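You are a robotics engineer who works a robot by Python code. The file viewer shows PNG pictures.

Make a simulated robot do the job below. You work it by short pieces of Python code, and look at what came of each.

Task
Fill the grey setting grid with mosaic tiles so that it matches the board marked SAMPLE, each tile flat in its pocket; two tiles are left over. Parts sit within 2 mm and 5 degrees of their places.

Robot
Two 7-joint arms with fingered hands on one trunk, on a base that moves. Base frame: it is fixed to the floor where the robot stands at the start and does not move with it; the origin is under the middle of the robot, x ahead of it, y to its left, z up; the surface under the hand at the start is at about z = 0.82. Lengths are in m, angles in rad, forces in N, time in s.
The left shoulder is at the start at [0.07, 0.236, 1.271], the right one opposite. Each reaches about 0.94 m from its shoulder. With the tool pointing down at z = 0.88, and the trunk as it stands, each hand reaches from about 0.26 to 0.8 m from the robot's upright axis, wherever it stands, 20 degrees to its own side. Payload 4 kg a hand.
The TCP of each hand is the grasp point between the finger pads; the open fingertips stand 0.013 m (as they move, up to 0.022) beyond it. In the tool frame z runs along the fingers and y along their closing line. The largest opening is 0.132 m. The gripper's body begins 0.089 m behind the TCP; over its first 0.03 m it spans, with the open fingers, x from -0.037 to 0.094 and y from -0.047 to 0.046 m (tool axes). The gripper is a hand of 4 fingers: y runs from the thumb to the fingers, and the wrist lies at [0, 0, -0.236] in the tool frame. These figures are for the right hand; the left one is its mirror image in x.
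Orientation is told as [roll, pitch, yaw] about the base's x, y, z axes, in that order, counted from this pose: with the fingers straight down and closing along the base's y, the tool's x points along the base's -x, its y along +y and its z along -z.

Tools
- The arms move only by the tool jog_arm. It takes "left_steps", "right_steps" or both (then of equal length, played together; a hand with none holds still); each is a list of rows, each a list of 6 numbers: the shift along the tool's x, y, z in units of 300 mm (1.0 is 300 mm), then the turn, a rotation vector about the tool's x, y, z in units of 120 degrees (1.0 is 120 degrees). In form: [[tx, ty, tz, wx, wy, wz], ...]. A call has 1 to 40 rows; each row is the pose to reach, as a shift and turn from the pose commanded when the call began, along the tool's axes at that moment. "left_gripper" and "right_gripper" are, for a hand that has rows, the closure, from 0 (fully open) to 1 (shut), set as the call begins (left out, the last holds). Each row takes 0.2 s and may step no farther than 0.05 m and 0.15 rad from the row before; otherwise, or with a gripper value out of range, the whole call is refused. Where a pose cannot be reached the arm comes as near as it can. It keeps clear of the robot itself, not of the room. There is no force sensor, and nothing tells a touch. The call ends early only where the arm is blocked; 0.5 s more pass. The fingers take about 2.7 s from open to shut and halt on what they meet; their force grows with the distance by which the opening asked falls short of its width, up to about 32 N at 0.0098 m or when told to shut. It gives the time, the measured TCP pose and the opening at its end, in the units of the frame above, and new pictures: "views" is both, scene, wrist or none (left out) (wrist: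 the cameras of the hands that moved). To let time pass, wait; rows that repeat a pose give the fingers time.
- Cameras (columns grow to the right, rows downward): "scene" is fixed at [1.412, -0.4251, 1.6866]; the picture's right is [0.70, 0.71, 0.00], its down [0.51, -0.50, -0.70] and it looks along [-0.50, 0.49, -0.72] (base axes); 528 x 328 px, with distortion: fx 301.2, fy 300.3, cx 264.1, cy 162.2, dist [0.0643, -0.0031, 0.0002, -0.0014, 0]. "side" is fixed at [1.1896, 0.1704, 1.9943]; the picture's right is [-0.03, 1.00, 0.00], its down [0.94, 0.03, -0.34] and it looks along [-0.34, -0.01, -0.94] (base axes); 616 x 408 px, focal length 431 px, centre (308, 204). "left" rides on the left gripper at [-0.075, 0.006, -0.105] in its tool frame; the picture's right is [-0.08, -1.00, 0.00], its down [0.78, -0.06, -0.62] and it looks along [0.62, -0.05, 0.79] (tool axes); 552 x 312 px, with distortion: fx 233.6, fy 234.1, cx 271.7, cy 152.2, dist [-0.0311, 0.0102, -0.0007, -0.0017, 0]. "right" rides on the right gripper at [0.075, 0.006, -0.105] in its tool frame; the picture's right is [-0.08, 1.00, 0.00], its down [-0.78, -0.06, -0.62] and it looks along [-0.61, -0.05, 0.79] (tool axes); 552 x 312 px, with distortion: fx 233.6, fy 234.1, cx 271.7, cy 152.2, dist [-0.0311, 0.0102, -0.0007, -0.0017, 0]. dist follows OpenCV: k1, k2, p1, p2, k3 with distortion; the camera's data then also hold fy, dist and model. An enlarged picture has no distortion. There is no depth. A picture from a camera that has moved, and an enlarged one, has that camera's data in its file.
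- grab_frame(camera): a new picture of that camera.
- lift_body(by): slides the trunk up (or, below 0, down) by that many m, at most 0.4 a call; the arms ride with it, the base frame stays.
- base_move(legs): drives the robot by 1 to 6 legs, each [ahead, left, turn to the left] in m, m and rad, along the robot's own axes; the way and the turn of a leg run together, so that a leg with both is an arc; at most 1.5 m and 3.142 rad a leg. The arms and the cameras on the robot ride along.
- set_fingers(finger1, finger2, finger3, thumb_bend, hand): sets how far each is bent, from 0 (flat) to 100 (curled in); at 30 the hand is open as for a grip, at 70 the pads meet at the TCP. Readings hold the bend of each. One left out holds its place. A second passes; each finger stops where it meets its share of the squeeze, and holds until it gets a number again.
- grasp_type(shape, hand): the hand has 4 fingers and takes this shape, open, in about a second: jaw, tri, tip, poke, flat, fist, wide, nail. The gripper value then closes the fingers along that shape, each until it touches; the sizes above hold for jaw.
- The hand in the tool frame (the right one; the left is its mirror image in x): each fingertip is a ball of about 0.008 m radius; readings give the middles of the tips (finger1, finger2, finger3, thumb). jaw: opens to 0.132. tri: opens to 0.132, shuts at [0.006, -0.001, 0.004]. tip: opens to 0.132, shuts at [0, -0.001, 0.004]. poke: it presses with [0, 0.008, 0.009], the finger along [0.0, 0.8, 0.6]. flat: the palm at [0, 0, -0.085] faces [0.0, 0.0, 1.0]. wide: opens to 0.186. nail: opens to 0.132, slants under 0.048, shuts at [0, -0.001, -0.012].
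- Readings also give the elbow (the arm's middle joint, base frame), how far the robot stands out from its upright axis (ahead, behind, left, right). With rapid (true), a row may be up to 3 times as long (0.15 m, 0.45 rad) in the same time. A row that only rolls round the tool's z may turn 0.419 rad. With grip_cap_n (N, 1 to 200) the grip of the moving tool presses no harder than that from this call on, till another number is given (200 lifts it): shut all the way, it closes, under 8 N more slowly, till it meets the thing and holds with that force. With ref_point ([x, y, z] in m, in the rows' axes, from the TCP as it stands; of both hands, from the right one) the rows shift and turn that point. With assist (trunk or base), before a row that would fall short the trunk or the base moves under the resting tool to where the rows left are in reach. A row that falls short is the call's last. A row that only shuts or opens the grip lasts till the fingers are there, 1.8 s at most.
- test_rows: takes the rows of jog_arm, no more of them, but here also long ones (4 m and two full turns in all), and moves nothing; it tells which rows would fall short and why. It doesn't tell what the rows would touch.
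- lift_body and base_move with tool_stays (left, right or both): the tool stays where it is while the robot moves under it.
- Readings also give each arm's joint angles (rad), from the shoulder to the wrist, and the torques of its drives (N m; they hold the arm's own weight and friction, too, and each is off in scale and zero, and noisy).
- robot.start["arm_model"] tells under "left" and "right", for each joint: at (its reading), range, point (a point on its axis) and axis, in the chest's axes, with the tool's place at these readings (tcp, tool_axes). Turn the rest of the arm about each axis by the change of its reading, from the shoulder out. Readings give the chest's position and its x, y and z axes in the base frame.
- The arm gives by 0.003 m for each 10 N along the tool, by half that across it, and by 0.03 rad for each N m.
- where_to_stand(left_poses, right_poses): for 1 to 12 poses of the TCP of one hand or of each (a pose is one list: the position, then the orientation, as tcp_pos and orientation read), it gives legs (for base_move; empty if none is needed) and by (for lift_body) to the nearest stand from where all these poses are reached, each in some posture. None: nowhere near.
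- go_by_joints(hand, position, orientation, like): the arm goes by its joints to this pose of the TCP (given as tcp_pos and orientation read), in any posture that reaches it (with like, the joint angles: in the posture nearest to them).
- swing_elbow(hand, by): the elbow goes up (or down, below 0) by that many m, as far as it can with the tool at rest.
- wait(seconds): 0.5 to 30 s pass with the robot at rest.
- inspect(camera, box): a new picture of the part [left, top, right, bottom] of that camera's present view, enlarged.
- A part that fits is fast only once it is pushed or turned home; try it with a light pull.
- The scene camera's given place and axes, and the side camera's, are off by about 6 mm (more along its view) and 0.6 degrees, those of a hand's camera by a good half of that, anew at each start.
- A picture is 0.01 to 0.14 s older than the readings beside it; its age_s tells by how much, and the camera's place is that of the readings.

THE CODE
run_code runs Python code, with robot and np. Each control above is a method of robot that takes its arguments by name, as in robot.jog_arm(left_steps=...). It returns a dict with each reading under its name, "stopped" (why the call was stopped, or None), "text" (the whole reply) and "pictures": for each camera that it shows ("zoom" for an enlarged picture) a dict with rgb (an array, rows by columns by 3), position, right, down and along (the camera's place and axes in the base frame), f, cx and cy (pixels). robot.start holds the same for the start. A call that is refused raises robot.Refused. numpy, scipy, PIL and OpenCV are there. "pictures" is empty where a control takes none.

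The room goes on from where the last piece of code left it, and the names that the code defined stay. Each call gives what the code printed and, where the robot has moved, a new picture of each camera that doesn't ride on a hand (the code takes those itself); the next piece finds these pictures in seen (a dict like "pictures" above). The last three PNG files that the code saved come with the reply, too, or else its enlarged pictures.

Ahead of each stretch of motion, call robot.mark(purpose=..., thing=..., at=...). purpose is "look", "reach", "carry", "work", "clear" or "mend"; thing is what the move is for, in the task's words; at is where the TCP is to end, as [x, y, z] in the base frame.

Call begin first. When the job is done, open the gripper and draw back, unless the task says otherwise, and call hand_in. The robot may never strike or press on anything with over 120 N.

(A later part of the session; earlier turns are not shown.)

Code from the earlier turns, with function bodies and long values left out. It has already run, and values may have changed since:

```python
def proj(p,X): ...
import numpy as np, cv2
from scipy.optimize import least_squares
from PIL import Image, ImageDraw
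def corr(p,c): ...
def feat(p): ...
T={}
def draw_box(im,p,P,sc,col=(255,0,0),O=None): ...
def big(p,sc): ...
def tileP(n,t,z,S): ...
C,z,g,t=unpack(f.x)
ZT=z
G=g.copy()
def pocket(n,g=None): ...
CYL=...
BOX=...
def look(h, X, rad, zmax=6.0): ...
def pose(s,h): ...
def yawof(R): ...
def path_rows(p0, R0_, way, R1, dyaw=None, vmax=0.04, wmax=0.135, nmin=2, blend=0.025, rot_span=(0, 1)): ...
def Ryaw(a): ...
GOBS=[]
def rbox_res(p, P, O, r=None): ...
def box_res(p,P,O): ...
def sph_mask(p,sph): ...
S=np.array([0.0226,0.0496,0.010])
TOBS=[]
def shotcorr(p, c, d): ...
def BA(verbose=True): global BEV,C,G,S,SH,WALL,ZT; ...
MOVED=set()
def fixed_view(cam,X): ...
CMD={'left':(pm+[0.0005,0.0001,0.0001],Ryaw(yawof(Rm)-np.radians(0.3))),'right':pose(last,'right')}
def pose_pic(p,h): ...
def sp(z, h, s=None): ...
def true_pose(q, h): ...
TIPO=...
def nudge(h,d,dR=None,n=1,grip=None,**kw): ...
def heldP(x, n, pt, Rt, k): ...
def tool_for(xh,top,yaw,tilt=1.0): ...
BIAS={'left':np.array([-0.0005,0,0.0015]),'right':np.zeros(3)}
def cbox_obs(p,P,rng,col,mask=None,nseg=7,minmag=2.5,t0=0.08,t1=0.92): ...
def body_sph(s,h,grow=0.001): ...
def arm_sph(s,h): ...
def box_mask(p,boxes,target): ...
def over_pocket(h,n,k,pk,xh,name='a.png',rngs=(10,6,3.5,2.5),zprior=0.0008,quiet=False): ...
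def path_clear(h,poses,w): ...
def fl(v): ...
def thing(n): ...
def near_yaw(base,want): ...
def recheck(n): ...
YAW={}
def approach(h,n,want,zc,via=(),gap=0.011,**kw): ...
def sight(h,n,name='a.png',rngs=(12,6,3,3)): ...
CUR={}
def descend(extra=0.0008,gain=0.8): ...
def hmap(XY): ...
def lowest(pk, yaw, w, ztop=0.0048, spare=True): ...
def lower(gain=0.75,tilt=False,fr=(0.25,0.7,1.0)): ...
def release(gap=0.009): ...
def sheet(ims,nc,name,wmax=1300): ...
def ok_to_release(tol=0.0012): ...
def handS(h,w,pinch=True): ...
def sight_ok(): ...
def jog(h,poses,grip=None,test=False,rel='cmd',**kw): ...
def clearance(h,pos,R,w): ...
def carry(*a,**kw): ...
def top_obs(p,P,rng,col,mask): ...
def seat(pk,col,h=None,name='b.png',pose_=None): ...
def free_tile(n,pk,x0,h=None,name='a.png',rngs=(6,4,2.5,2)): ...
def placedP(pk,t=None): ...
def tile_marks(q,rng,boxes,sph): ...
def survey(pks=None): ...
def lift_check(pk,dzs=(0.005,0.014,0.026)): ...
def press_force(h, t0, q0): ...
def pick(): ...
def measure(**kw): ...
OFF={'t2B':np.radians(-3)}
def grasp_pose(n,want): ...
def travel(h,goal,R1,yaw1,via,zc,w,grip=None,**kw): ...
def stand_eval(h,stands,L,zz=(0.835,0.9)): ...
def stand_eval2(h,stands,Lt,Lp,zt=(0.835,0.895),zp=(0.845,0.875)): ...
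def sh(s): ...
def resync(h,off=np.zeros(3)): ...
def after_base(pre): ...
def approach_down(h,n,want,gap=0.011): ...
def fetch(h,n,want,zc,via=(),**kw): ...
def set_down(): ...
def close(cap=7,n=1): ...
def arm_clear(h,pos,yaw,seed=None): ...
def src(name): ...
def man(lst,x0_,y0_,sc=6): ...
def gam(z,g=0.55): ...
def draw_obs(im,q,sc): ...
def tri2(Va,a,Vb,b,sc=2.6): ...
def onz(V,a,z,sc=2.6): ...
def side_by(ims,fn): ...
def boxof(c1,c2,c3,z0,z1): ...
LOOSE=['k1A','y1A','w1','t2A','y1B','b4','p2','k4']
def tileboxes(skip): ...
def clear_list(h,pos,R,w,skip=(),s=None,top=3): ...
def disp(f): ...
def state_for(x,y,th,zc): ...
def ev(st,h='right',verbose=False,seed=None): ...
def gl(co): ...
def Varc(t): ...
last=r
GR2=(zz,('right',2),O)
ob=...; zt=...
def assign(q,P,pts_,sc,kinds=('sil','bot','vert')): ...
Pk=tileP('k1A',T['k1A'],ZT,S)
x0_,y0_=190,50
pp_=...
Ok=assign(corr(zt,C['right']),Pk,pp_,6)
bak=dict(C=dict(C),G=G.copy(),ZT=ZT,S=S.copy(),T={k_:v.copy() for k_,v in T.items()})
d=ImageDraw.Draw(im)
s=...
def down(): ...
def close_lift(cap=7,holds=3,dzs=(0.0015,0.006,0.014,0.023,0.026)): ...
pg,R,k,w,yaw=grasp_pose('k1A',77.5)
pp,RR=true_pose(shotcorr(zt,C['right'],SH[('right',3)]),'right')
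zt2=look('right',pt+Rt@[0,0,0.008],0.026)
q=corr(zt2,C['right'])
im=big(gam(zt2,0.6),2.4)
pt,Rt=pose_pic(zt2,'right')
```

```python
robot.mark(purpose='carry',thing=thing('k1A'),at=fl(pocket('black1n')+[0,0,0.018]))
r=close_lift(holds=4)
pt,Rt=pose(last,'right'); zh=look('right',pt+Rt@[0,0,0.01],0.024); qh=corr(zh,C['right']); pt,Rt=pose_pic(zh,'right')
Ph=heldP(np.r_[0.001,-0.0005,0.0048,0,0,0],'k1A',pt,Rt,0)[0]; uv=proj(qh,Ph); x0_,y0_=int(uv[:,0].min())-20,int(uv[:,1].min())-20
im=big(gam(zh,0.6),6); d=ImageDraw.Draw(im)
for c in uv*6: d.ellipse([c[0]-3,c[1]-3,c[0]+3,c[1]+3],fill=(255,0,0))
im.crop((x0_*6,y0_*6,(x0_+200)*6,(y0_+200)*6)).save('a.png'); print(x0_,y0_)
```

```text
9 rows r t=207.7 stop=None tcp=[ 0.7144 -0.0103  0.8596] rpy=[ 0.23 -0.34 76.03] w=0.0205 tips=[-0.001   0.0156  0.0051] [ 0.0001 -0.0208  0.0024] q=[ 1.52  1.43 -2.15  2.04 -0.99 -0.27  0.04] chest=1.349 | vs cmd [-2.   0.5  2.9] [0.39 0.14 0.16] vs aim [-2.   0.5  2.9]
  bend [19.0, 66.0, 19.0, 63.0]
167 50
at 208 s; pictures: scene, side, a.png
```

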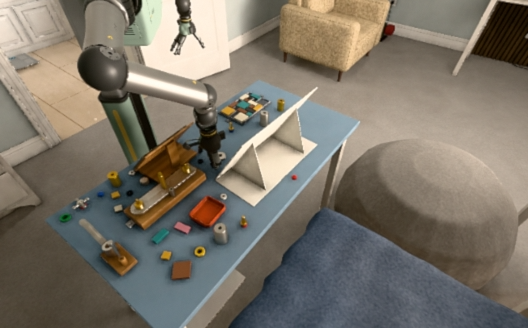

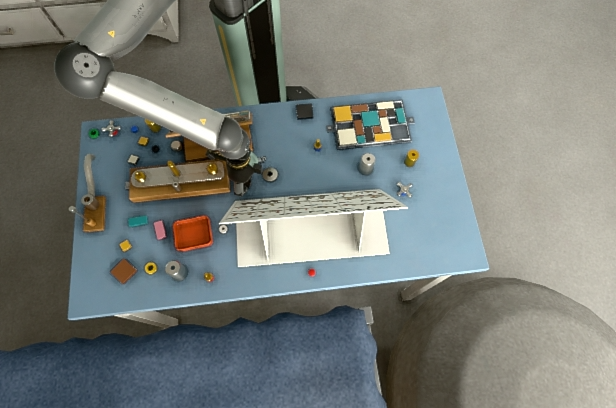

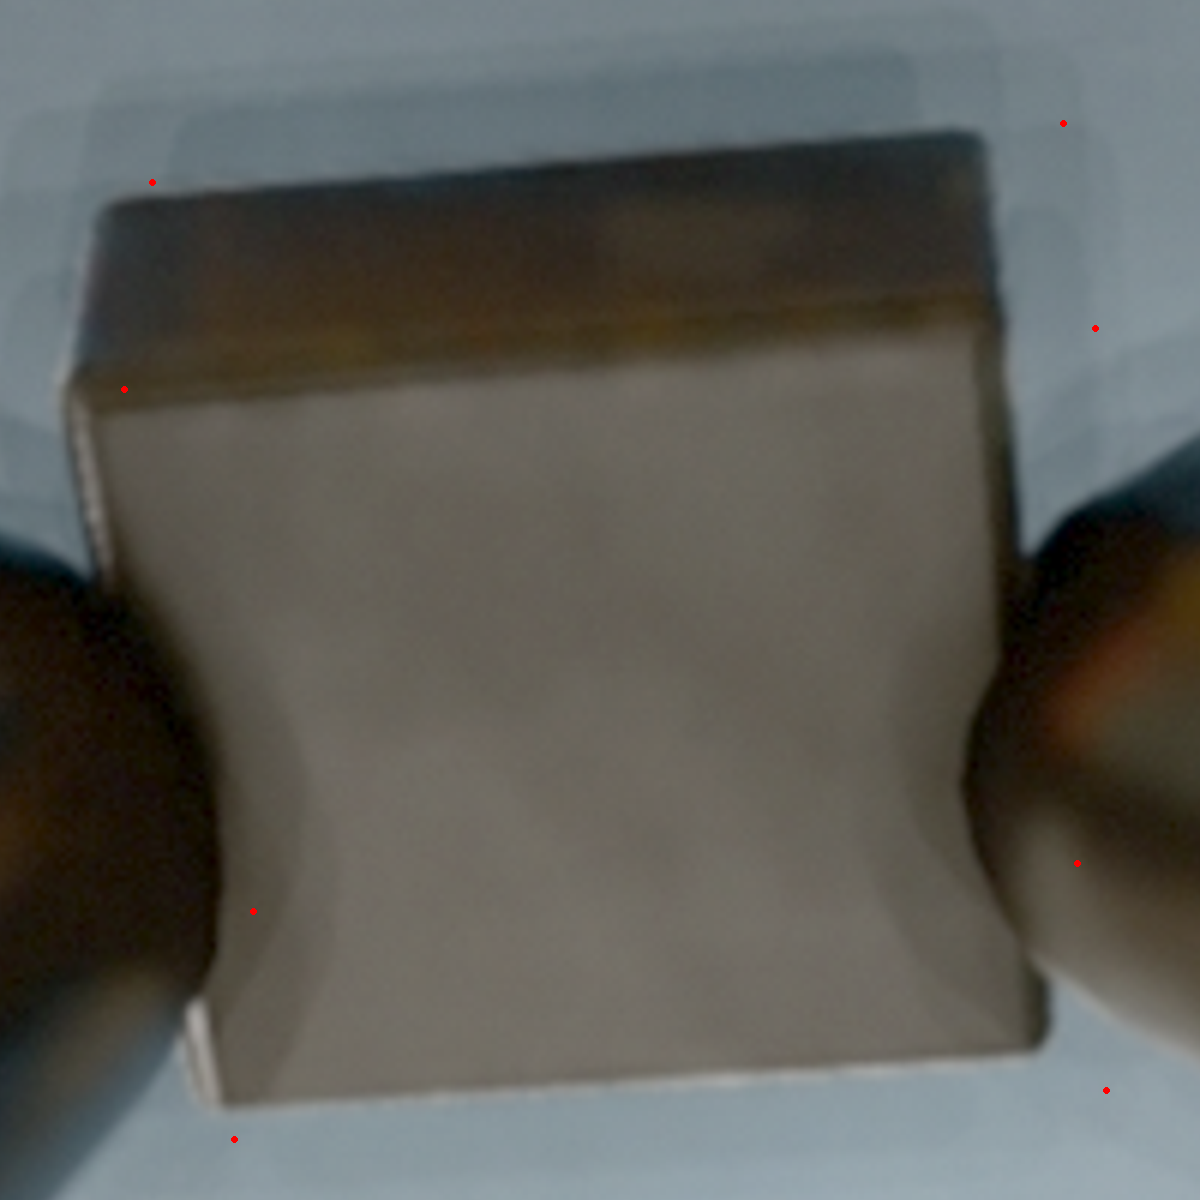

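```python
pp_=np.array([(200,191),(550,160),(900,131),(88,250),(66,340),(63,430),(85,560),(186,1050),(300,1111),(650,1086),(980,1062),(1010,400),(1023,530),(1053,1005),(992,190),(1001,280)])+[x0_*6,y0_*6]
xa=np.r_[0.0015,-0.002,0.0048,0,0,0]; Ok=assign(qh,heldP(xa,'k1A',pt,Rt,0)[0],pp_,6); print(Ok[:,:2].astype(int).tolist())
sg=np.r_[0.002,0.0015,0.0006,0.03,0.03,0.06]
for fn_ in (box_res,rbox_res):
    f=least_squares(lambda x:np.r_[(x-xa)/sg,fn_(qh,heldP(x,'k1A',pt,Rt,0)[0],Ok)/0.9],xa,x_scale=[1e-3]*3+[1e-2]*3)
    print((f.x[:3]*1000).round(2),np.degrees(f.x[3:]).round(2),f.fun[6:].round(1))
CUR['xh0']=f.x.copy()
for y_ in (8.8,98.8,188.8): print(y_,np.round(np.array(lowest('black1n',np.radians(y_),CUR['w']))*1000,1),arm_clear('right',pocket('black1n')+[0,0,0.018],np.radians(y_)),clear_list('right',pocket('black1n')+[0,0,0.018],Ryaw(np.radians(y_)),0.033,top=2))
ps_=carry('black1n',98.8,0.905,via=[(0.70,0.06,0.905),(0.60,0.27,0.91)],xh=CUR['xh0'],dry=True,zc2=0.885)
```

```text
[[5, 6], [5, 6], [5, 6], [2, 6], [2, 6], [2, 3], [2, 3], [2, 3], [3, 0], [3, 0], [3, 0], [0, 1], [0, 1], [0, 1], [1, 5], [1, 5]]
[ 0.83 -2.1   5.53] [-1.13  0.64 -2.13] [ 0.   0.  -0.3 -0.8  0.3 -0.3  0.3 -0.6 -0.3 -0.1 -0.1 -0.1  0.5 -0.4 -0.7 -0.3]
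[ 0.83 -2.1   5.53] [-1.13  0.64 -2.13] [ 0.   0.  -0.3 -0.8  0.3 -0.3  0.3 -0.6 -0.3 -0.1 -0.1 -0.1  0.5 -0.4 -0.7 -0.3]
8.8 [4.  1.2] (array([ 1.35,  0.1 , -1.9 ,  1.59, -1.23, -0.23,  2.18]), np.float64(0.0), np.float64(0.24), (np.float64(0.22251626162072985), 'steel')) ['143 tile k4 [0, -35, -12]', '144 brass [-23, 75, -18]']
98.8 [ 4.  -8.8] (array([ 1.38,  0.08, -1.95,  1.6 , -1.18, -0.19,  0.63]), np.float64(0.0), np.float64(0.28), (np.float64(0.22250315553919053), 'steel')) ['128 steel [0, -42, -40]', '143 brass [0, -42, -40]']
188.8 [4.  1.2] (array([ 1.38,  0.08, -1.95,  1.6 , -1.18, -0.19, -0.94]), np.float64(0.0), np.float64(0.28), (np.float64(0.22255600456992158), 'steel')) ['80 tile k4 [-23, 101, -11]', '103 cart [23, 101, -11]']
lowest [ 4.  -8.8] release at 4.6
plan 18 rows; clearance 0.019 instr; every row is in reach right fingertips at the last pose, as now bent (base frame): [[0.351, 0.324, 0.857], [0.416, 0.354, 0.854], [0.345, 0.369, 0.857], [0.452, 0.359, 0.856]]
at 208 s; pictures: scene, side
```

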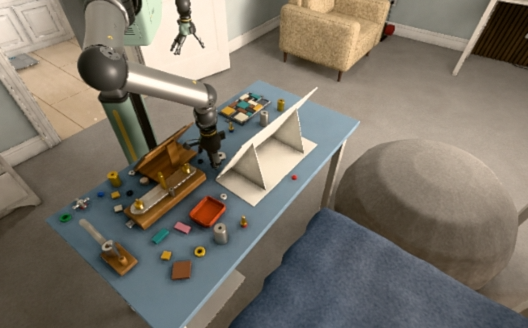

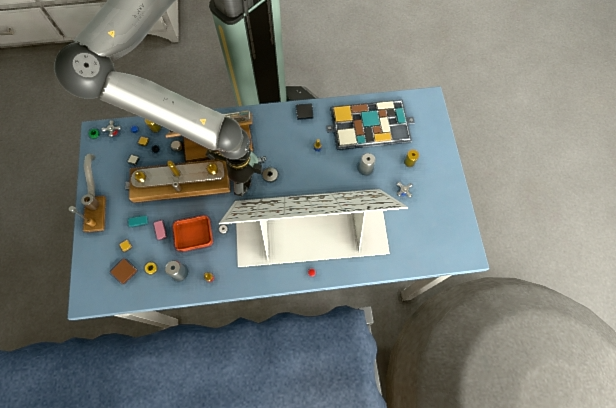

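```python
BIAS['right']=np.array([-0.001,-0.001,0.003])
carry('black1n',98.8,0.905,via=[(0.69,0.07,0.912)],xh=CUR['xh0'],zc2=0.89,minclear=0.012)
```

```text
lowest [ 4.  -8.8] release at 4.6
plan 18 rows; clearance 0.011 cart; every row is in reach right fingertips at the last pose, as now bent (base frame): [[0.351, 0.325, 0.857], [0.416, 0.355, 0.854], [0.345, 0.37, 0.857], [0.452, 0.36, 0.856]]
Traceback (most recent call last):
  File "code128", line 2, in <module>
    carry('black1n',98.8,0.905,via=[(0.69,0.07,0.912)],xh=CUR['xh0'],zc2=0.89,minclear=0.012)
    ~~~~~^^^^^^^^^^^^^^^^^^^^^^^^^^^^^^^^^^^^^^^^^^^^^^^^^^^^^^^^^^^^^^^^^^^^^^^^^^^^^^^^^^^^
  File "code55", line 11, in carry
    try: return _carry(*a,**kw)
                ~~~~~~^^^^^^^^^
  File "code73", line 4, in travel
    return _travel(h,goal,R1,yaw1,via,max(zc,CMD[h][0][2]+0.004),w,grip,**kw)
Exception: too close
at 208 s; pictures: scene, side
```

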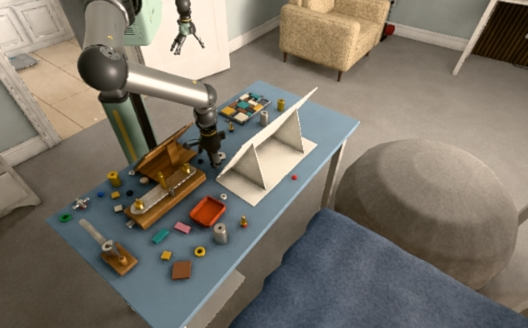

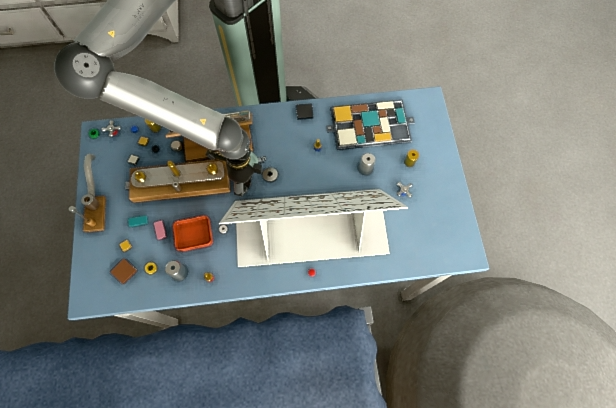

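```python
carry('black1n',98.8,0.905,via=[(0.69,0.07,0.92),(0.55,0.225,0.918)],xh=CUR['xh0'],zc2=0.89,minclear=0.012)
```

```text
lowest [ 4.  -8.8] release at 4.6
plan 18 rows; clearance 0.015 sample; every row is in reach right fingertips at the last pose, as now bent (base frame): [[0.351, 0.325, 0.857], [0.416, 0.355, 0.854], [0.345, 0.37, 0.857], [0.452, 0.36, 0.856]]
18 rows r t=212.5 stop=None tcp=[0.4318 0.3566 0.8593] rpy=[ 0.06 -0.57 96.49] w=0.0200 tips=[-0.001   0.0156  0.0051] [ 0.0001 -0.0197  0.0035] q=[ 1.4   0.1  -1.93  1.64 -1.19 -0.21  0.69] chest=1.350 | vs cmd [-1.5  0.2  5.6] [ 0.56  0.12 -0.23] vs aim [-1.5  0.2  5.6]
held [ 0.83 -2.1   5.53] [-1.1  0.6 -2.1] obs [(0, 0), (12, 1.0), (0, 0), (0, 0), (65, 0.4)] true-cmd [-0.4 -0.5  6.4] true-read [ 1.1 -0.6  0.7]
  bottom vs pocket (grid axes) mm [ 0.46  0.46 12.95] yaw -0.28 tilt [1.1 0.3]
at 213 s; pictures: scene, side, a.png
```

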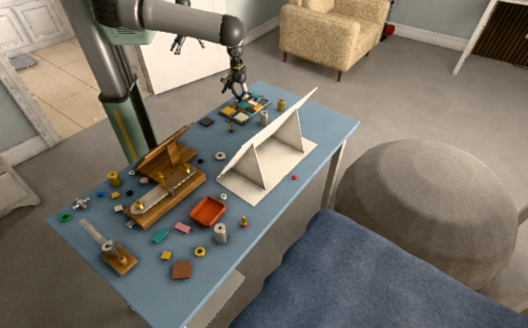

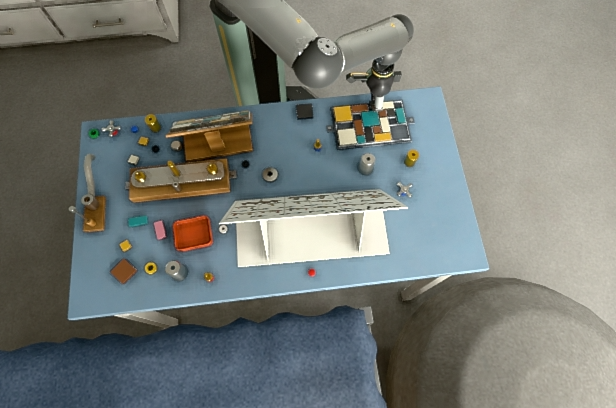

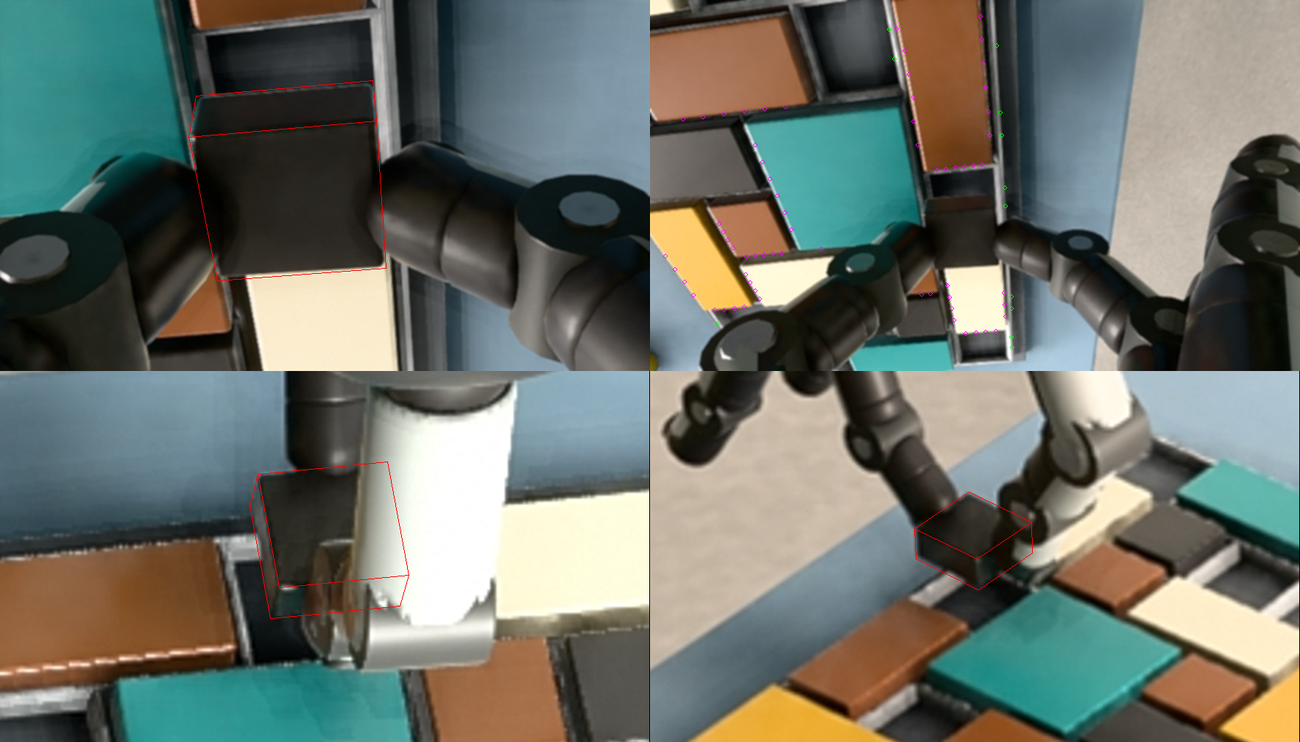

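```python
set_down()
X=pocket('black1n'); zz=look('right',X,0.03); ims=[big(gam(zz),1.6)]
for c_ in('side','scene'):
    q=fixed_view(c_,X); i3=big(gam(q),4); u,v=proj(q,X)[0]*4; ims.append(i3.crop((u-441,v-252,u+441,v+252)))
sheet(ims,2,'b.png')
```

```text
3 rows r t=213.4 stop=None tcp=[0.4307 0.3566 0.8506] rpy=[-0.17 -0.06 97.06] w=0.0200 tips=[-0.001   0.0156  0.0051] [ 0.0001 -0.0197  0.0035] q=[ 1.38  0.08 -1.95  1.61 -1.19 -0.21  0.68] chest=1.350 | vs cmd [-2.7  0.5  6. ] [ 0.08 -0.16  0.06] vs aim [-2.7  0.5  6. ]
held [ 0.83 -2.1   5.53] [-1.1  0.6 -2.1] obs [(0, 0), (12, 0.7), (0, 0), (0, 0), (63, 0.4)] true-cmd [-0.9 -1.   6.2] true-read [ 1.8 -1.5  0.2]
  bottom vs pocket (grid axes) mm [ 0.01 -0.44  3.79] yaw 0.25 tilt [0.8 0.7]
1 rows r t=214.7 stop=None tcp=[0.4306 0.3564 0.8503] rpy=[-0.17 -0.06 97.06] w=0.0359 tips=[0.0007 0.0212 0.0053] [ 0.0007 -0.0297  0.0031] q=[ 1.38  0.08 -1.95  1.61 -1.19 -0.21  0.68] chest=1.350 | vs cmd [-2.8  0.3  5.7] [ 0.08 -0.16  0.06] vs aim [-2.8  0.3  5.7]
seat black1n flat fit mm [-0.53  0.5 ] yaw 4.2 res 0.65 | free z -0.8 tilt [-1.9 -0.4] res 0.36 [3, 4, 13]
at 215 s; pictures: scene, side, a.png, b.png
```

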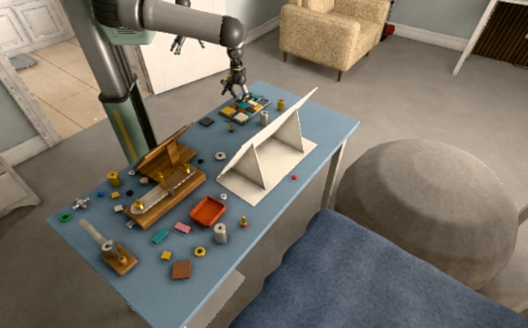

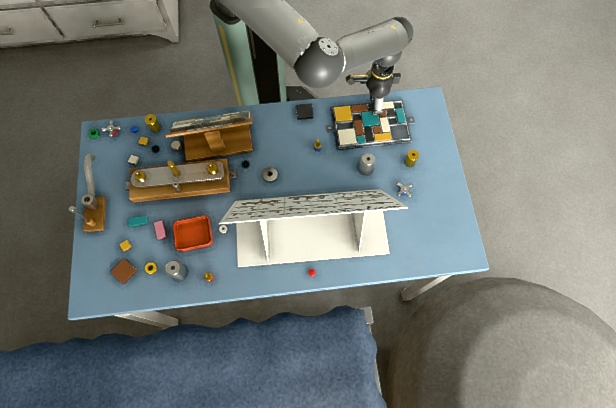

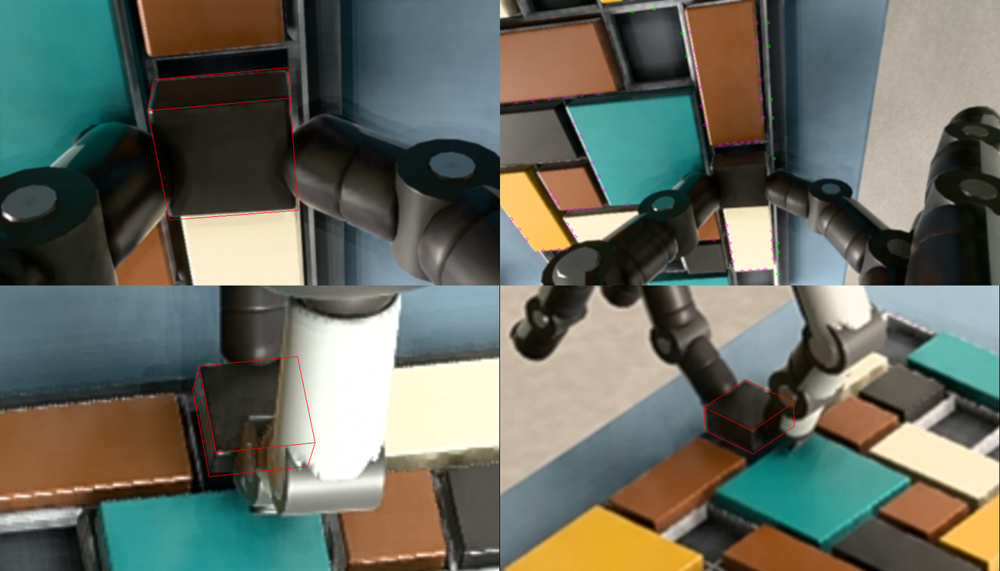

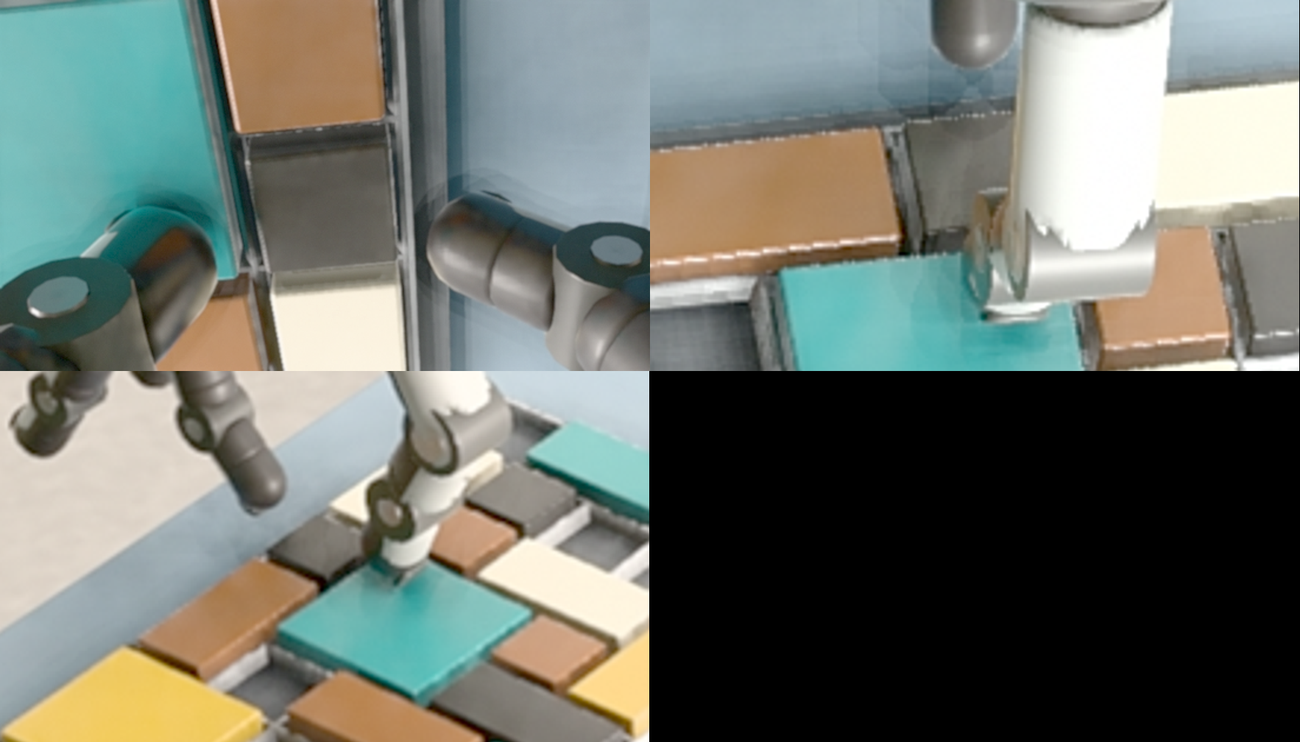

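```python
CUR_prev=dict(CUR)
for y_ in (8.8,98.8,188.8): print(y_,np.round(np.array(lowest('brown4',np.radians(y_),0.0498))*1000,1),clear_list('right',pocket('brown4')+[0,0,0.018],Ryaw(np.radians(y_)),0.06,top=2))
recheck('b4'); recheck('y1B'); recheck('t2A')
BIAS['right']=np.array([-0.002,0.0,0.003])
ps_=approach('right','b4',52,0.90,via=[(0.66,0.12,0.99),(0.76,-0.10,1.0)],dry=True,zc2=0.905,blend=0.07)
print([('%.0f %s'%(c[0]*1000,c[1])) for c in [clearance('right',p_,R_,0.061) for p_,R_ in ps_]])
pg,R,k,w,yaw=grasp_pose('b4',52); print(arm_clear('right',pg,yaw),clear_list('right',pg,R,0.061,skip=('b4',)))
```

```text
8.8 [ 4.  -8.8] ['66 brass [-23, 62, -40]', '88 steel [0, -51, -40]']
98.8 [3.2 1.2] ['23 brass [0, -49, -26]', '96 steel [0, -51, -40]']
188.8 [3.2 1.2] ['48 steel [23, 101, -11]', '61 brass [78, 6, -108]']
recheck b4 18 0.5 [0.  0.1 0.3]
recheck y1B 18 0.3 [-0.  -0.   0.2]
recheck t2A 18 0.2 [-0.  -0.1 -0.1]
plan 28 rows; clearance 0.015 ringY; every row is in reach right fingertips at the last pose, as now bent (base frame): [[0.893, -0.293, 0.852], [0.956, -0.313, 0.849], [0.921, -0.257, 0.852], [0.996, -0.344, 0.85]]
['120 steel', '123 steel', '108 steel', '91 steel', '80 steel', '69 cart', '64 cart', '72 cart', '78 cart', '92 cart', '85 sample', '55 sample', '31 sample', '27 sample', '35 sample', '42 sample', '48 sample', '58 sample', '66 post', '57 post', '58 post4', '64 post4', '73 tray', '68 tray', '58 ringY', '38 ringY', '21 ringY', '15 ringY']
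(array([ 0.91,  1.19, -2.06,  0.35, -0.71,  0.83, -0.43]), np.float64(0.0), np.float64(0.31), (np.float64(0.1501746072609184), 'spindle')) ['9 ringY [-23, 78, 3]', '14 tile y1B [23, 78, 3]', '21 tile p2 [-23, 101, -11]']
at 215 s; pictures: scene, side, 830_zoom.png, 831_zoom.png, 832_zoom.png
```

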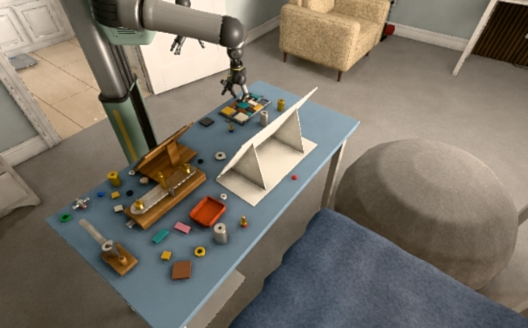

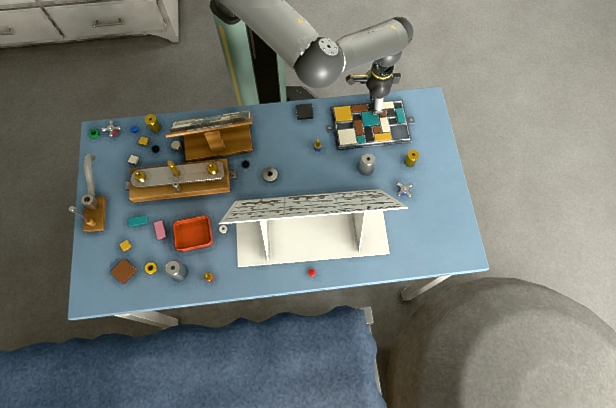

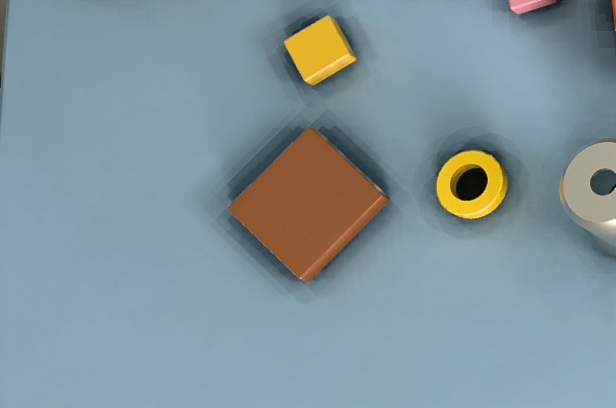

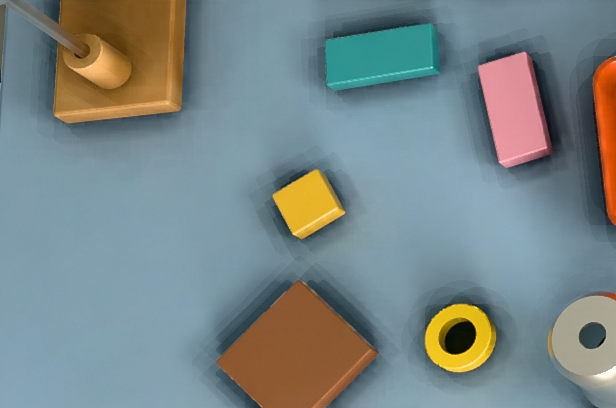

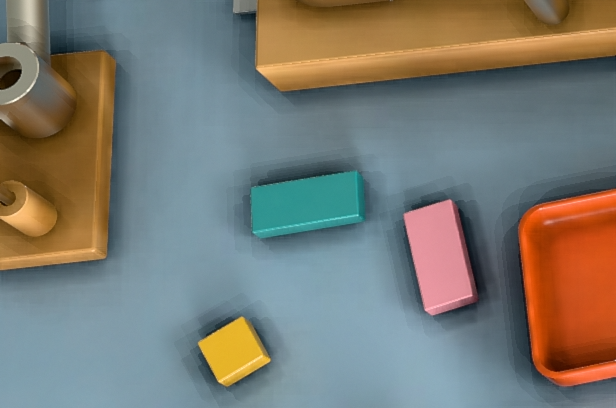

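```python
approach('right','b4',52,0.90,via=[(0.665,0.12,0.995),(0.765,-0.10,1.005)],zc2=0.905,blend=0.07,minclear=0.012)
x,x2,ims=seat('black1n','k',name='b.png')
```

```text
plan 28 rows; clearance 0.015 ringY; right hand would fall short: row 15, 16, 17, 18, 19, 20, 21, 22, 23, 24, 25, 26, 27, 28 (row 15: joint 5 at its end (1 is at the shoulder); short by 0.027 m and 0.017 rad; another posture of the arm reaches the last pose; with assist the robot looks for a place from which the rows are in reach) right fingertips at the last pose, as now bent (base frame): [[0.893, -0.293, 0.852], [0.956, -0.313, 0.
28 rows r t=219.6 stop=None tcp=[ 0.7223 -0.0039  1.0042] rpy=[ 0.   -0.29 73.17] w=0.0605 tips=[-0.0002  0.038   0.0051] [ 0.0001 -0.0398  0.0044] q=[ 1.88  1.56 -2.    2.22 -1.47 -0.07  0.22] chest=1.351 | vs cmd [-253.4  323.1  152.2] [ 0.26 -0.13 21.13] vs aim [-253.4  323.1  152.2]
Traceback (most recent call last):
  File "code132", line 1, in <module>
    approach('right','b4',52,0.90,via=[(0.665,0.12,0.995),(0.765,-0.10,1.005)],zc2=0.905,blend=0.07,minclear=0.012)
    ~~~~~~~~^^^^^^^^^^^^^^^^^^^^^^^^^^^^^^^^^^^^^^^^^^^^^^^^^^^^^^^^^^^^^^^^^^^^^^^^^^^^^^^^^^^^^^^^^^^^^^^^^^^^^^^
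  File "code20", line 9, in look
    z=zoom(h,b); z['cam']=h; return z
  File "code3", line 4, in zoom
    return robot.inspect(camera=cam,box=[float(b) for b in box])['pictures']['zoom']
           ~~~~~~~~~~~~~^^^^^^^^^^^^^^^^^^^^^^^^^^^^^^^^^^^^^^^^
Refused: -737.7423317191751 is not a number from 0 to 552
at 220 s; pictures: scene, side
```

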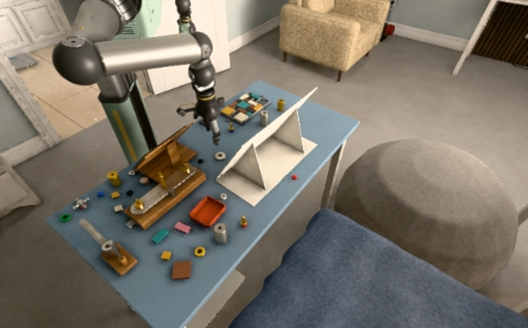

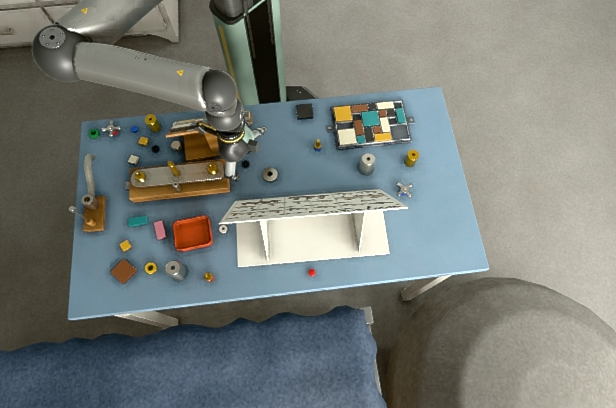

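```python
print(last['text'][:900])
s=src('travel')[1].replace('def travel','def _travel').replace("    if cl[0]<minclear: raise Exception('too close')","    if cl[0]<minclear: raise Exception('too close')\n    if 'every row is in reach' not in tr['text']: raise Exception('falls short')")
open('lib20.py','w').write(s); exec(s)
p_,R_=pose(last,'right'); CMD['right']=(p_-[-0.002,0,0.004],Ryaw(yawof(R_))); YAW['right']=yawof(R_)
pg,R,k,w,yaw=grasp_pose('b4',52); goal=pg+[0,0,0.021]-BIAS['right']; pc,Rc=CMD['right']
for way in ([(0.765,-0.10,0.995),(*goal[:2],0.905),goal],[(0.78,-0.08,0.985),(*goal[:2],0.905),goal],[(0.76,-0.10,0.98),(0.88,-0.23,0.94),(*goal[:2],0.895),goal]):
    ps_=path_rows(pc,Rc,way,R,dyaw=yaw-yawof(Rc),blend=0.07,rot_span=(0,0.9))
    print(len(ps_),[('%.0f %s'%(c[0]*1000,c[1])) for c in [clearance('right',p_,R_,0.061) for p_,R_ in ps_]]); print(jog('right',ps_,test=True)['text'][:330])
```

```text
time: 219.6
left_tcp_pos: [-0.0485, 0.4236, 0.9024]
left_orientation: [0.005, 0.001, 3.007]
left_width: 0.1318
left_shape: tip
left_bend: [2.0, 30.0, 2.0, 30.0]
left_fingertips: [[-0.0226, 0.1022, -0.0123], [-0.0007, 0.0746, 0.0042], [0.024, 0.1003, -0.011], [-0.0006, -0.0759, 0.0036]]
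left_joint angles: [0.967, 1.963, -1.859, 2.443, -0.789, -0.436, -0.716]
left_joint torques: [-0.56, 8.24, 2.97, 2.5, -0.12, -0.01, 0.06]
left_elbow: [-0.2635, 0.3894, 1.4039]
right_tcp_pos: [0.7223, -0.0039, 1.0042]
right_orientation: [0.0, -0.005, 1.277]
right_width: 0.0605
right_shape: tip
right_bend: [1.0, 52.0, 2.0, 52.0]
right_fingertips: [[0.0239, 0.102, -0.0119], [-0.0002, 0.038, 0.0051], [-0.0226, 0.1018, -0.011], [0.0001, -0.0398, 0.0044]]
right_joint angles: [1.881, 1.564, -2.0, 2.225, -1.47, -0.072, 0.222]
right_joint torques: [8.22, -6.53, 10.09, -0.61, -0.1, -0.11, -0.06]
right_elbow: [0.6766
15 ['40 sample', '42 sample', '45 sample', '50 sample', '60 sample', '67 post', '59 post', '58 post4', '64 post4', '73 tray', '67 tray', '58 ringY', '39 ringY', '22 ringY', '15 ringY']
every row is in reach
right fingertips at the last pose, as now bent (base frame): [[0.879, -0.282, 0.866], [0.944, -0.304, 0.849], [0.907, -0.246, 0.866], [1.005, -0.352, 0.85]]
15 ['40 sample', '43 sample', '44 instr', '58 instr', '72 post3b', '69 instr', '66 post4', '61 post4', '62 steelR', '69 tray', '63 steelR', '56 ringY', '39 ringY', '22 ringY', '15 ringY']
every row is in reach
right fingertips at the last pose, as now bent (base frame): [[0.879, -0.282, 0.866], [0.944, -0.304, 0.849], [0.907, -0.246, 0.866], [1.005, -0.352, 0.85]]
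15 ['38 sample', '37 sample', '36 sample', '40 sample', '51 sample', '62 post', '53 post', '50 post4', '56 post4', '68 tray', '60 tray', '54 ringY', '39 ringY', '22 ringY', '15 ringY']
every row is in reach
right fingertips at the last pose, as now bent (base frame): [[0.879, -0.282, 0.866], [0.944, -0.304, 0.849], [0.907, -0.246, 0.866], [1.005, -0.352, 0.85]]
at 220 s; pictures: scene, side
```

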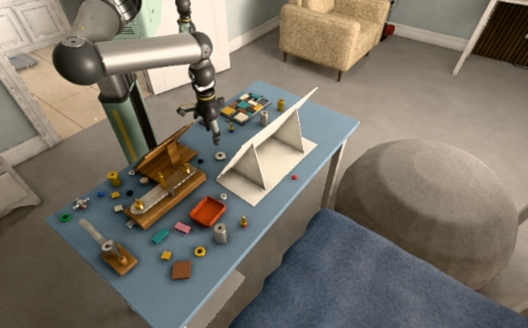

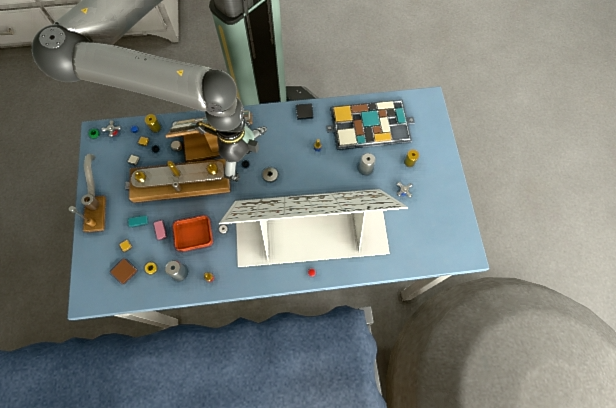

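```python
way=[(0.775,-0.085,0.985),(*goal[:2],0.90),goal]
ps_=path_rows(pc,Rc,way,R,dyaw=yaw-yawof(Rc),blend=0.07,rot_span=(0,0.9)); t_=jog('right',ps_,test=True)['text']; print(t_[:60],path_clear('right',ps_,0.061))
assert 'every row is in reach' in t_
robot.mark(purpose='reach',thing=thing('b4'),at=fl(pg))
r=jog('right',ps_); YAW['right']=yaw
CUR.update(h='right',n='b4',k=k,w=w,pg=pg,R=R); sight('right','b4')
x,x2,ims=seat('black1n','k',name='b.png')
```

```text
every row is in reach
right fingertips at the last pose, as  (np.float64(0.0150942749032671), 'ringY')
15 rows r t=223.4 stop=None tcp=[ 0.9739 -0.327   0.852 ] rpy=[ 0.23  0.06 52.25] w=0.0602 tips=[-0.0002  0.038   0.0051] [ 0.0001 -0.0398  0.0044] q=[ 0.96  1.23 -1.94  0.37 -0.88  0.75 -0.61] chest=1.351 | vs cmd [-1.8 -0.   0. ] [0.1  0.22 0.22] vs aim [-1.8 -0.   0. ]
sight b4 23 rms 1.23 true-read [-1.7 -0.6  1.5] true-cmd [-3.5 -0.7  1.5] to go [  1.5   0.7 -19.5] yaw -0.3
seat black1n flat fit mm [-0.14  1.21] yaw 0.6 res 0.48 | free z 2.94 tilt [ 3.  -2.5] res 0.59 [5, 6]
at 223 s; pictures: scene, side, a.png, b.png
```

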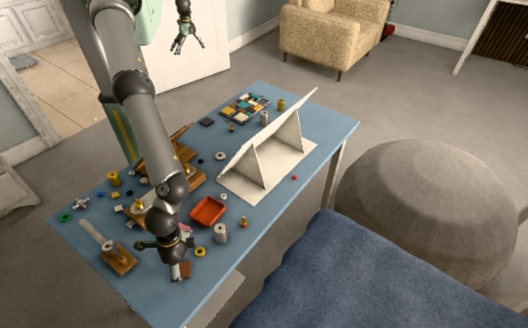

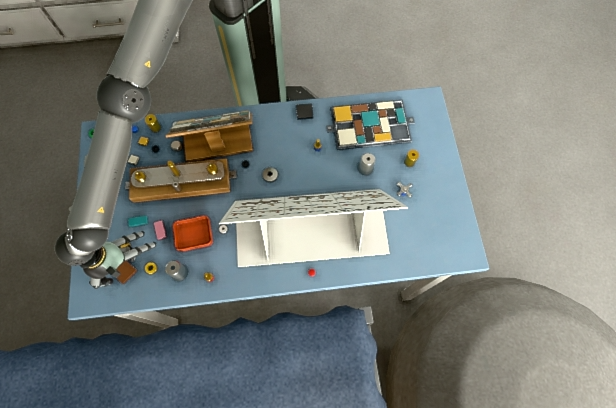

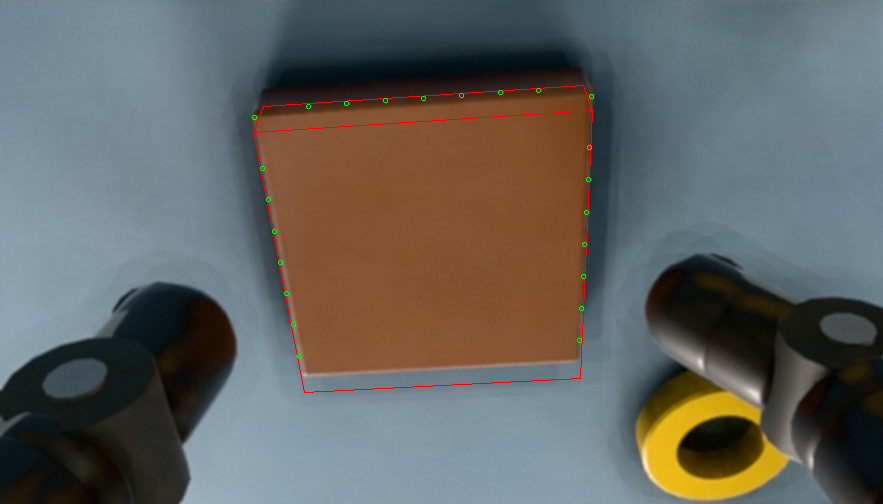

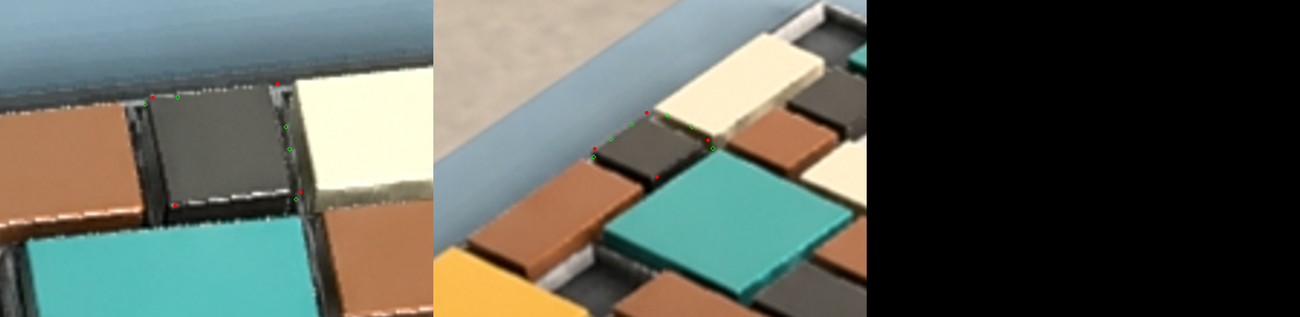

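```python
s='''
def sight(h,n,name='a.png',rngs=(7,4,3,3)):
    z=look(h,[*T[n][:2],ZT+0.01],{'1':0.026,'2':0.036,'4':0.042}[n[1]]); feat(z); q0=corr(z,C[h]); m=sph_mask(q0,body_sph(sp(z,h),h,0.001)); P=tileP(n,T[n],ZT,S)
    pr,Rr=pose(last,h); mu=np.r_[(pr-pose_pic(z,h)[0])/2,0,0,0]; sg=np.r_[0.003,0.003,0.0008,0.002,0.002,0.02]; best=None
    for ox in (0,-0.002,0.002,-0.004,0.004,-0.006,0.006):
      for oy in (0,-0.002,0.002):
        d=mu.copy(); d[:3]+=Rr@[ox,oy,0]
        for r_ in rngs:
            O=cbox_obs(shotcorr(z,C[h],d),P,r_,n[0],mask=m)
            if len(O)<4: break
            f=least_squares(lambda x:np.r_[box_res(shotcorr(z,C[h],x),P,O)/1.2,(x-mu)/sg],d,loss='soft_l1',x_scale=1e-3); d=f.x
        if len(O)<4: continue
        sc=np.sum(np.exp(-0.5*f.fun[:-6]**2)*np.minimum(O[:,4],8))
        if best is None or sc>best[0]: best=(sc,d,O,f)
    sc,d,O,f=best
    q=shotcorr(z,C[h],d); pp,RR=true_pose(q,h); im=big(gam(z,0.75),1.8); draw_box(im,q,P,1.8,O=O); im.save(name); CUR.update(pp=pp,RR=RR,z=z,O=O,d=d)
    print('sight',n,len(O),'rms',(np.sqrt(np.mean(f.fun[:-6]**2))*1.2).round(2),'true-read',((pp-pr)*1000).round(1),'true-cmd',((pp-CMD[h][0])*1000).round(1),'to go',((CUR['pg']-pp)*1000).round(1),'yaw',np.degrees(yawof(CUR['R'])-yawof(RR)).round(1))
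'''
open('lib21.py','w').write(s); exec(s); sight('right','b4'); print(CUR['d']*1000)
```

```text
sight b4 30 rms 0.33 true-read [0.  1.6 2.2] true-cmd [-1.8  1.6  2.2] to go [ -0.2  -1.6 -20.2] yaw -0.4
[-0.6878  1.1141  0.2258  0.4484 -0.3655  1.358 ]
at 223 s; pictures: a.png
```

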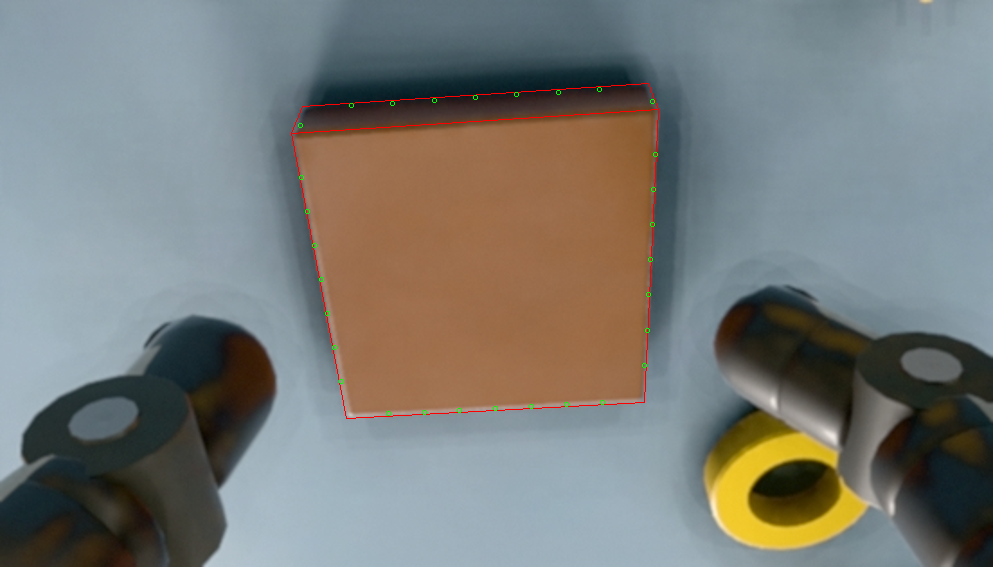

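```python
s='''
def fit_held2(h,n,k,x0=None,flat=False,name='a.png',rngs=(7,4,3,3)):
    x0=np.array([0,-0.001,0.0048,0,0,0.]) if x0 is None else np.array(x0); pt,Rt=pose(last,h)
    z=look(h,pt+Rt@[0,0,0.01],0.024 if n[1]=='1' else 0.038); feat(z); q=corr(z,C[h]); pt,Rt=pose_pic(z,h); m=sph_mask(q,body_sph(sp(z,h),h,0.0006))
    sg=np.array([0.003,0.002,0.001,0.03,0.04,0.06]); best=None
    if flat: sg[3:5]=0.005
    for ox in (0,-0.0015,0.0015,-0.003,0.003):
      for oy in (0,-0.0015,0.0015):
        x=x0+np.r_[ox,oy,0,0,0,0]
        for r_ in rngs:
            O=cbox_obs(q,heldP(x,n,pt,Rt,k)[0],r_,n[0],m)
            if len(O)<4: break
            f=least_squares(lambda y:np.r_[box_res(q,heldP(y,n,pt,Rt,k)[0],O)/0.9,(y-x0)/sg],x,loss='soft_l1',x_scale=[1e-3]*3+[1e-2]*3); x=f.x
        if len(O)<4: continue
        sc=np.sum(np.exp(-0.5*f.fun[:-6]**2)*np.minimum(O[:,4],8))-2*np.sum(f.fun[-6:]**2)
        if best is None or sc>best[0]: best=(sc,x,O,f)
    sc,x,O,f=best; im=big(gam(z,0.75),1.8); draw_box(im,q,heldP(x,n,pt,Rt,k)[0],1.8,O=O); im.save(name)
    print('in hand mm',(x[:3]*1000).round(2),'deg',np.degrees(x[3:]).round(2),'n',len(O),'rms',(np.sqrt(np.mean(f.fun[:-6]**2))*0.9).round(2)); return x
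'''
open('lib22.py','w').write(s); exec(s)
F,ht=down(); x=fit_held2('right','b4',CUR['k'],flat=True)
```

```text
4 rows r t=224.5 stop=None tcp=[ 0.9737 -0.3284  0.8334] rpy=[ 0.23  0.06 51.8 ] w=0.0608 tips=[-0.0002  0.038   0.0051] [ 0.0001 -0.0398  0.0044] q=[ 0.87  1.15 -2.03  0.27 -0.72  0.87 -0.45] chest=1.351 | vs cmd [-1.8 -0.3  2.4] [0.1  0.22 0.15] vs aim [-1.8 -0.3  2.4]
  height over table 13.9 dtorque [-0.96 -0.51 -1.23 -0.08  0.12  0.13  0.08]
  press ~1.2 N
in hand mm [0.1  0.83 5.47] deg [ 0.01  0.22 -0.2 ] n 30 rms 0.36
at 225 s; pictures: scene, side, a.png
```

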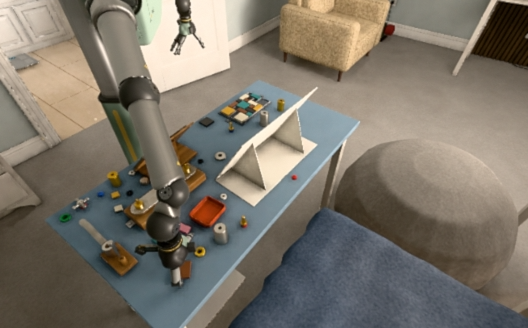

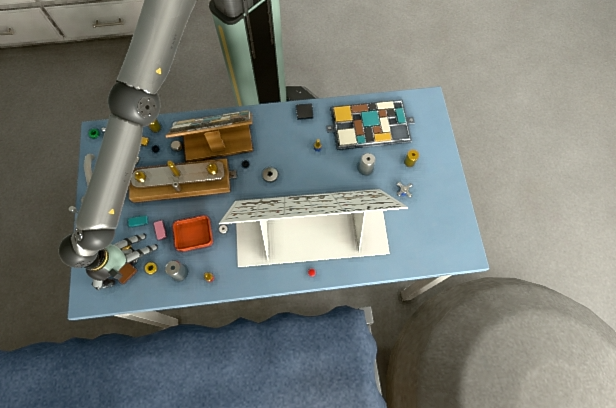

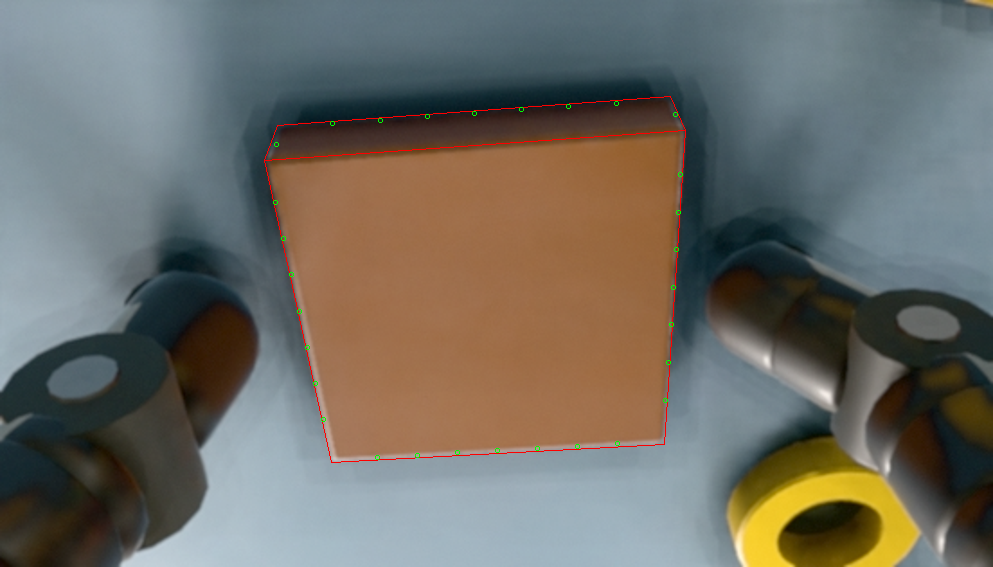

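```python
t0=np.array(last['right_joint torques']); r=nudge('right',[0,0,-0.0013],n=1); print(press_force('right',t0,None),(np.array(last['right_joint torques'])-t0).round(2)); x=fit_held2('right','b4',CUR['k'],flat=True,x0=x)
```

```text
1 rows r t=225.1 stop=None tcp=[ 0.9735 -0.3283  0.8333] rpy=[ 0.23  0.06 51.68] w=0.0609 tips=[-0.0002  0.038   0.0051] [-0.0007 -0.0398  0.003 ] q=[ 0.87  1.16 -2.03  0.28 -0.72  0.87 -0.45] chest=1.351 | vs cmd [-2.  -0.2  3.6] [0.1  0.22 0.03] vs aim [-2.  -0.2  3.6]
1.2793161531971775 [-0.77 -0.51 -0.79  0.67 -0.22 -0.18 -0.09]
in hand mm [0.11 0.62 5.25] deg [ 0.03  0.4  -0.18] n 30 rms 0.31
at 225 s; pictures: scene, side, a.png
```

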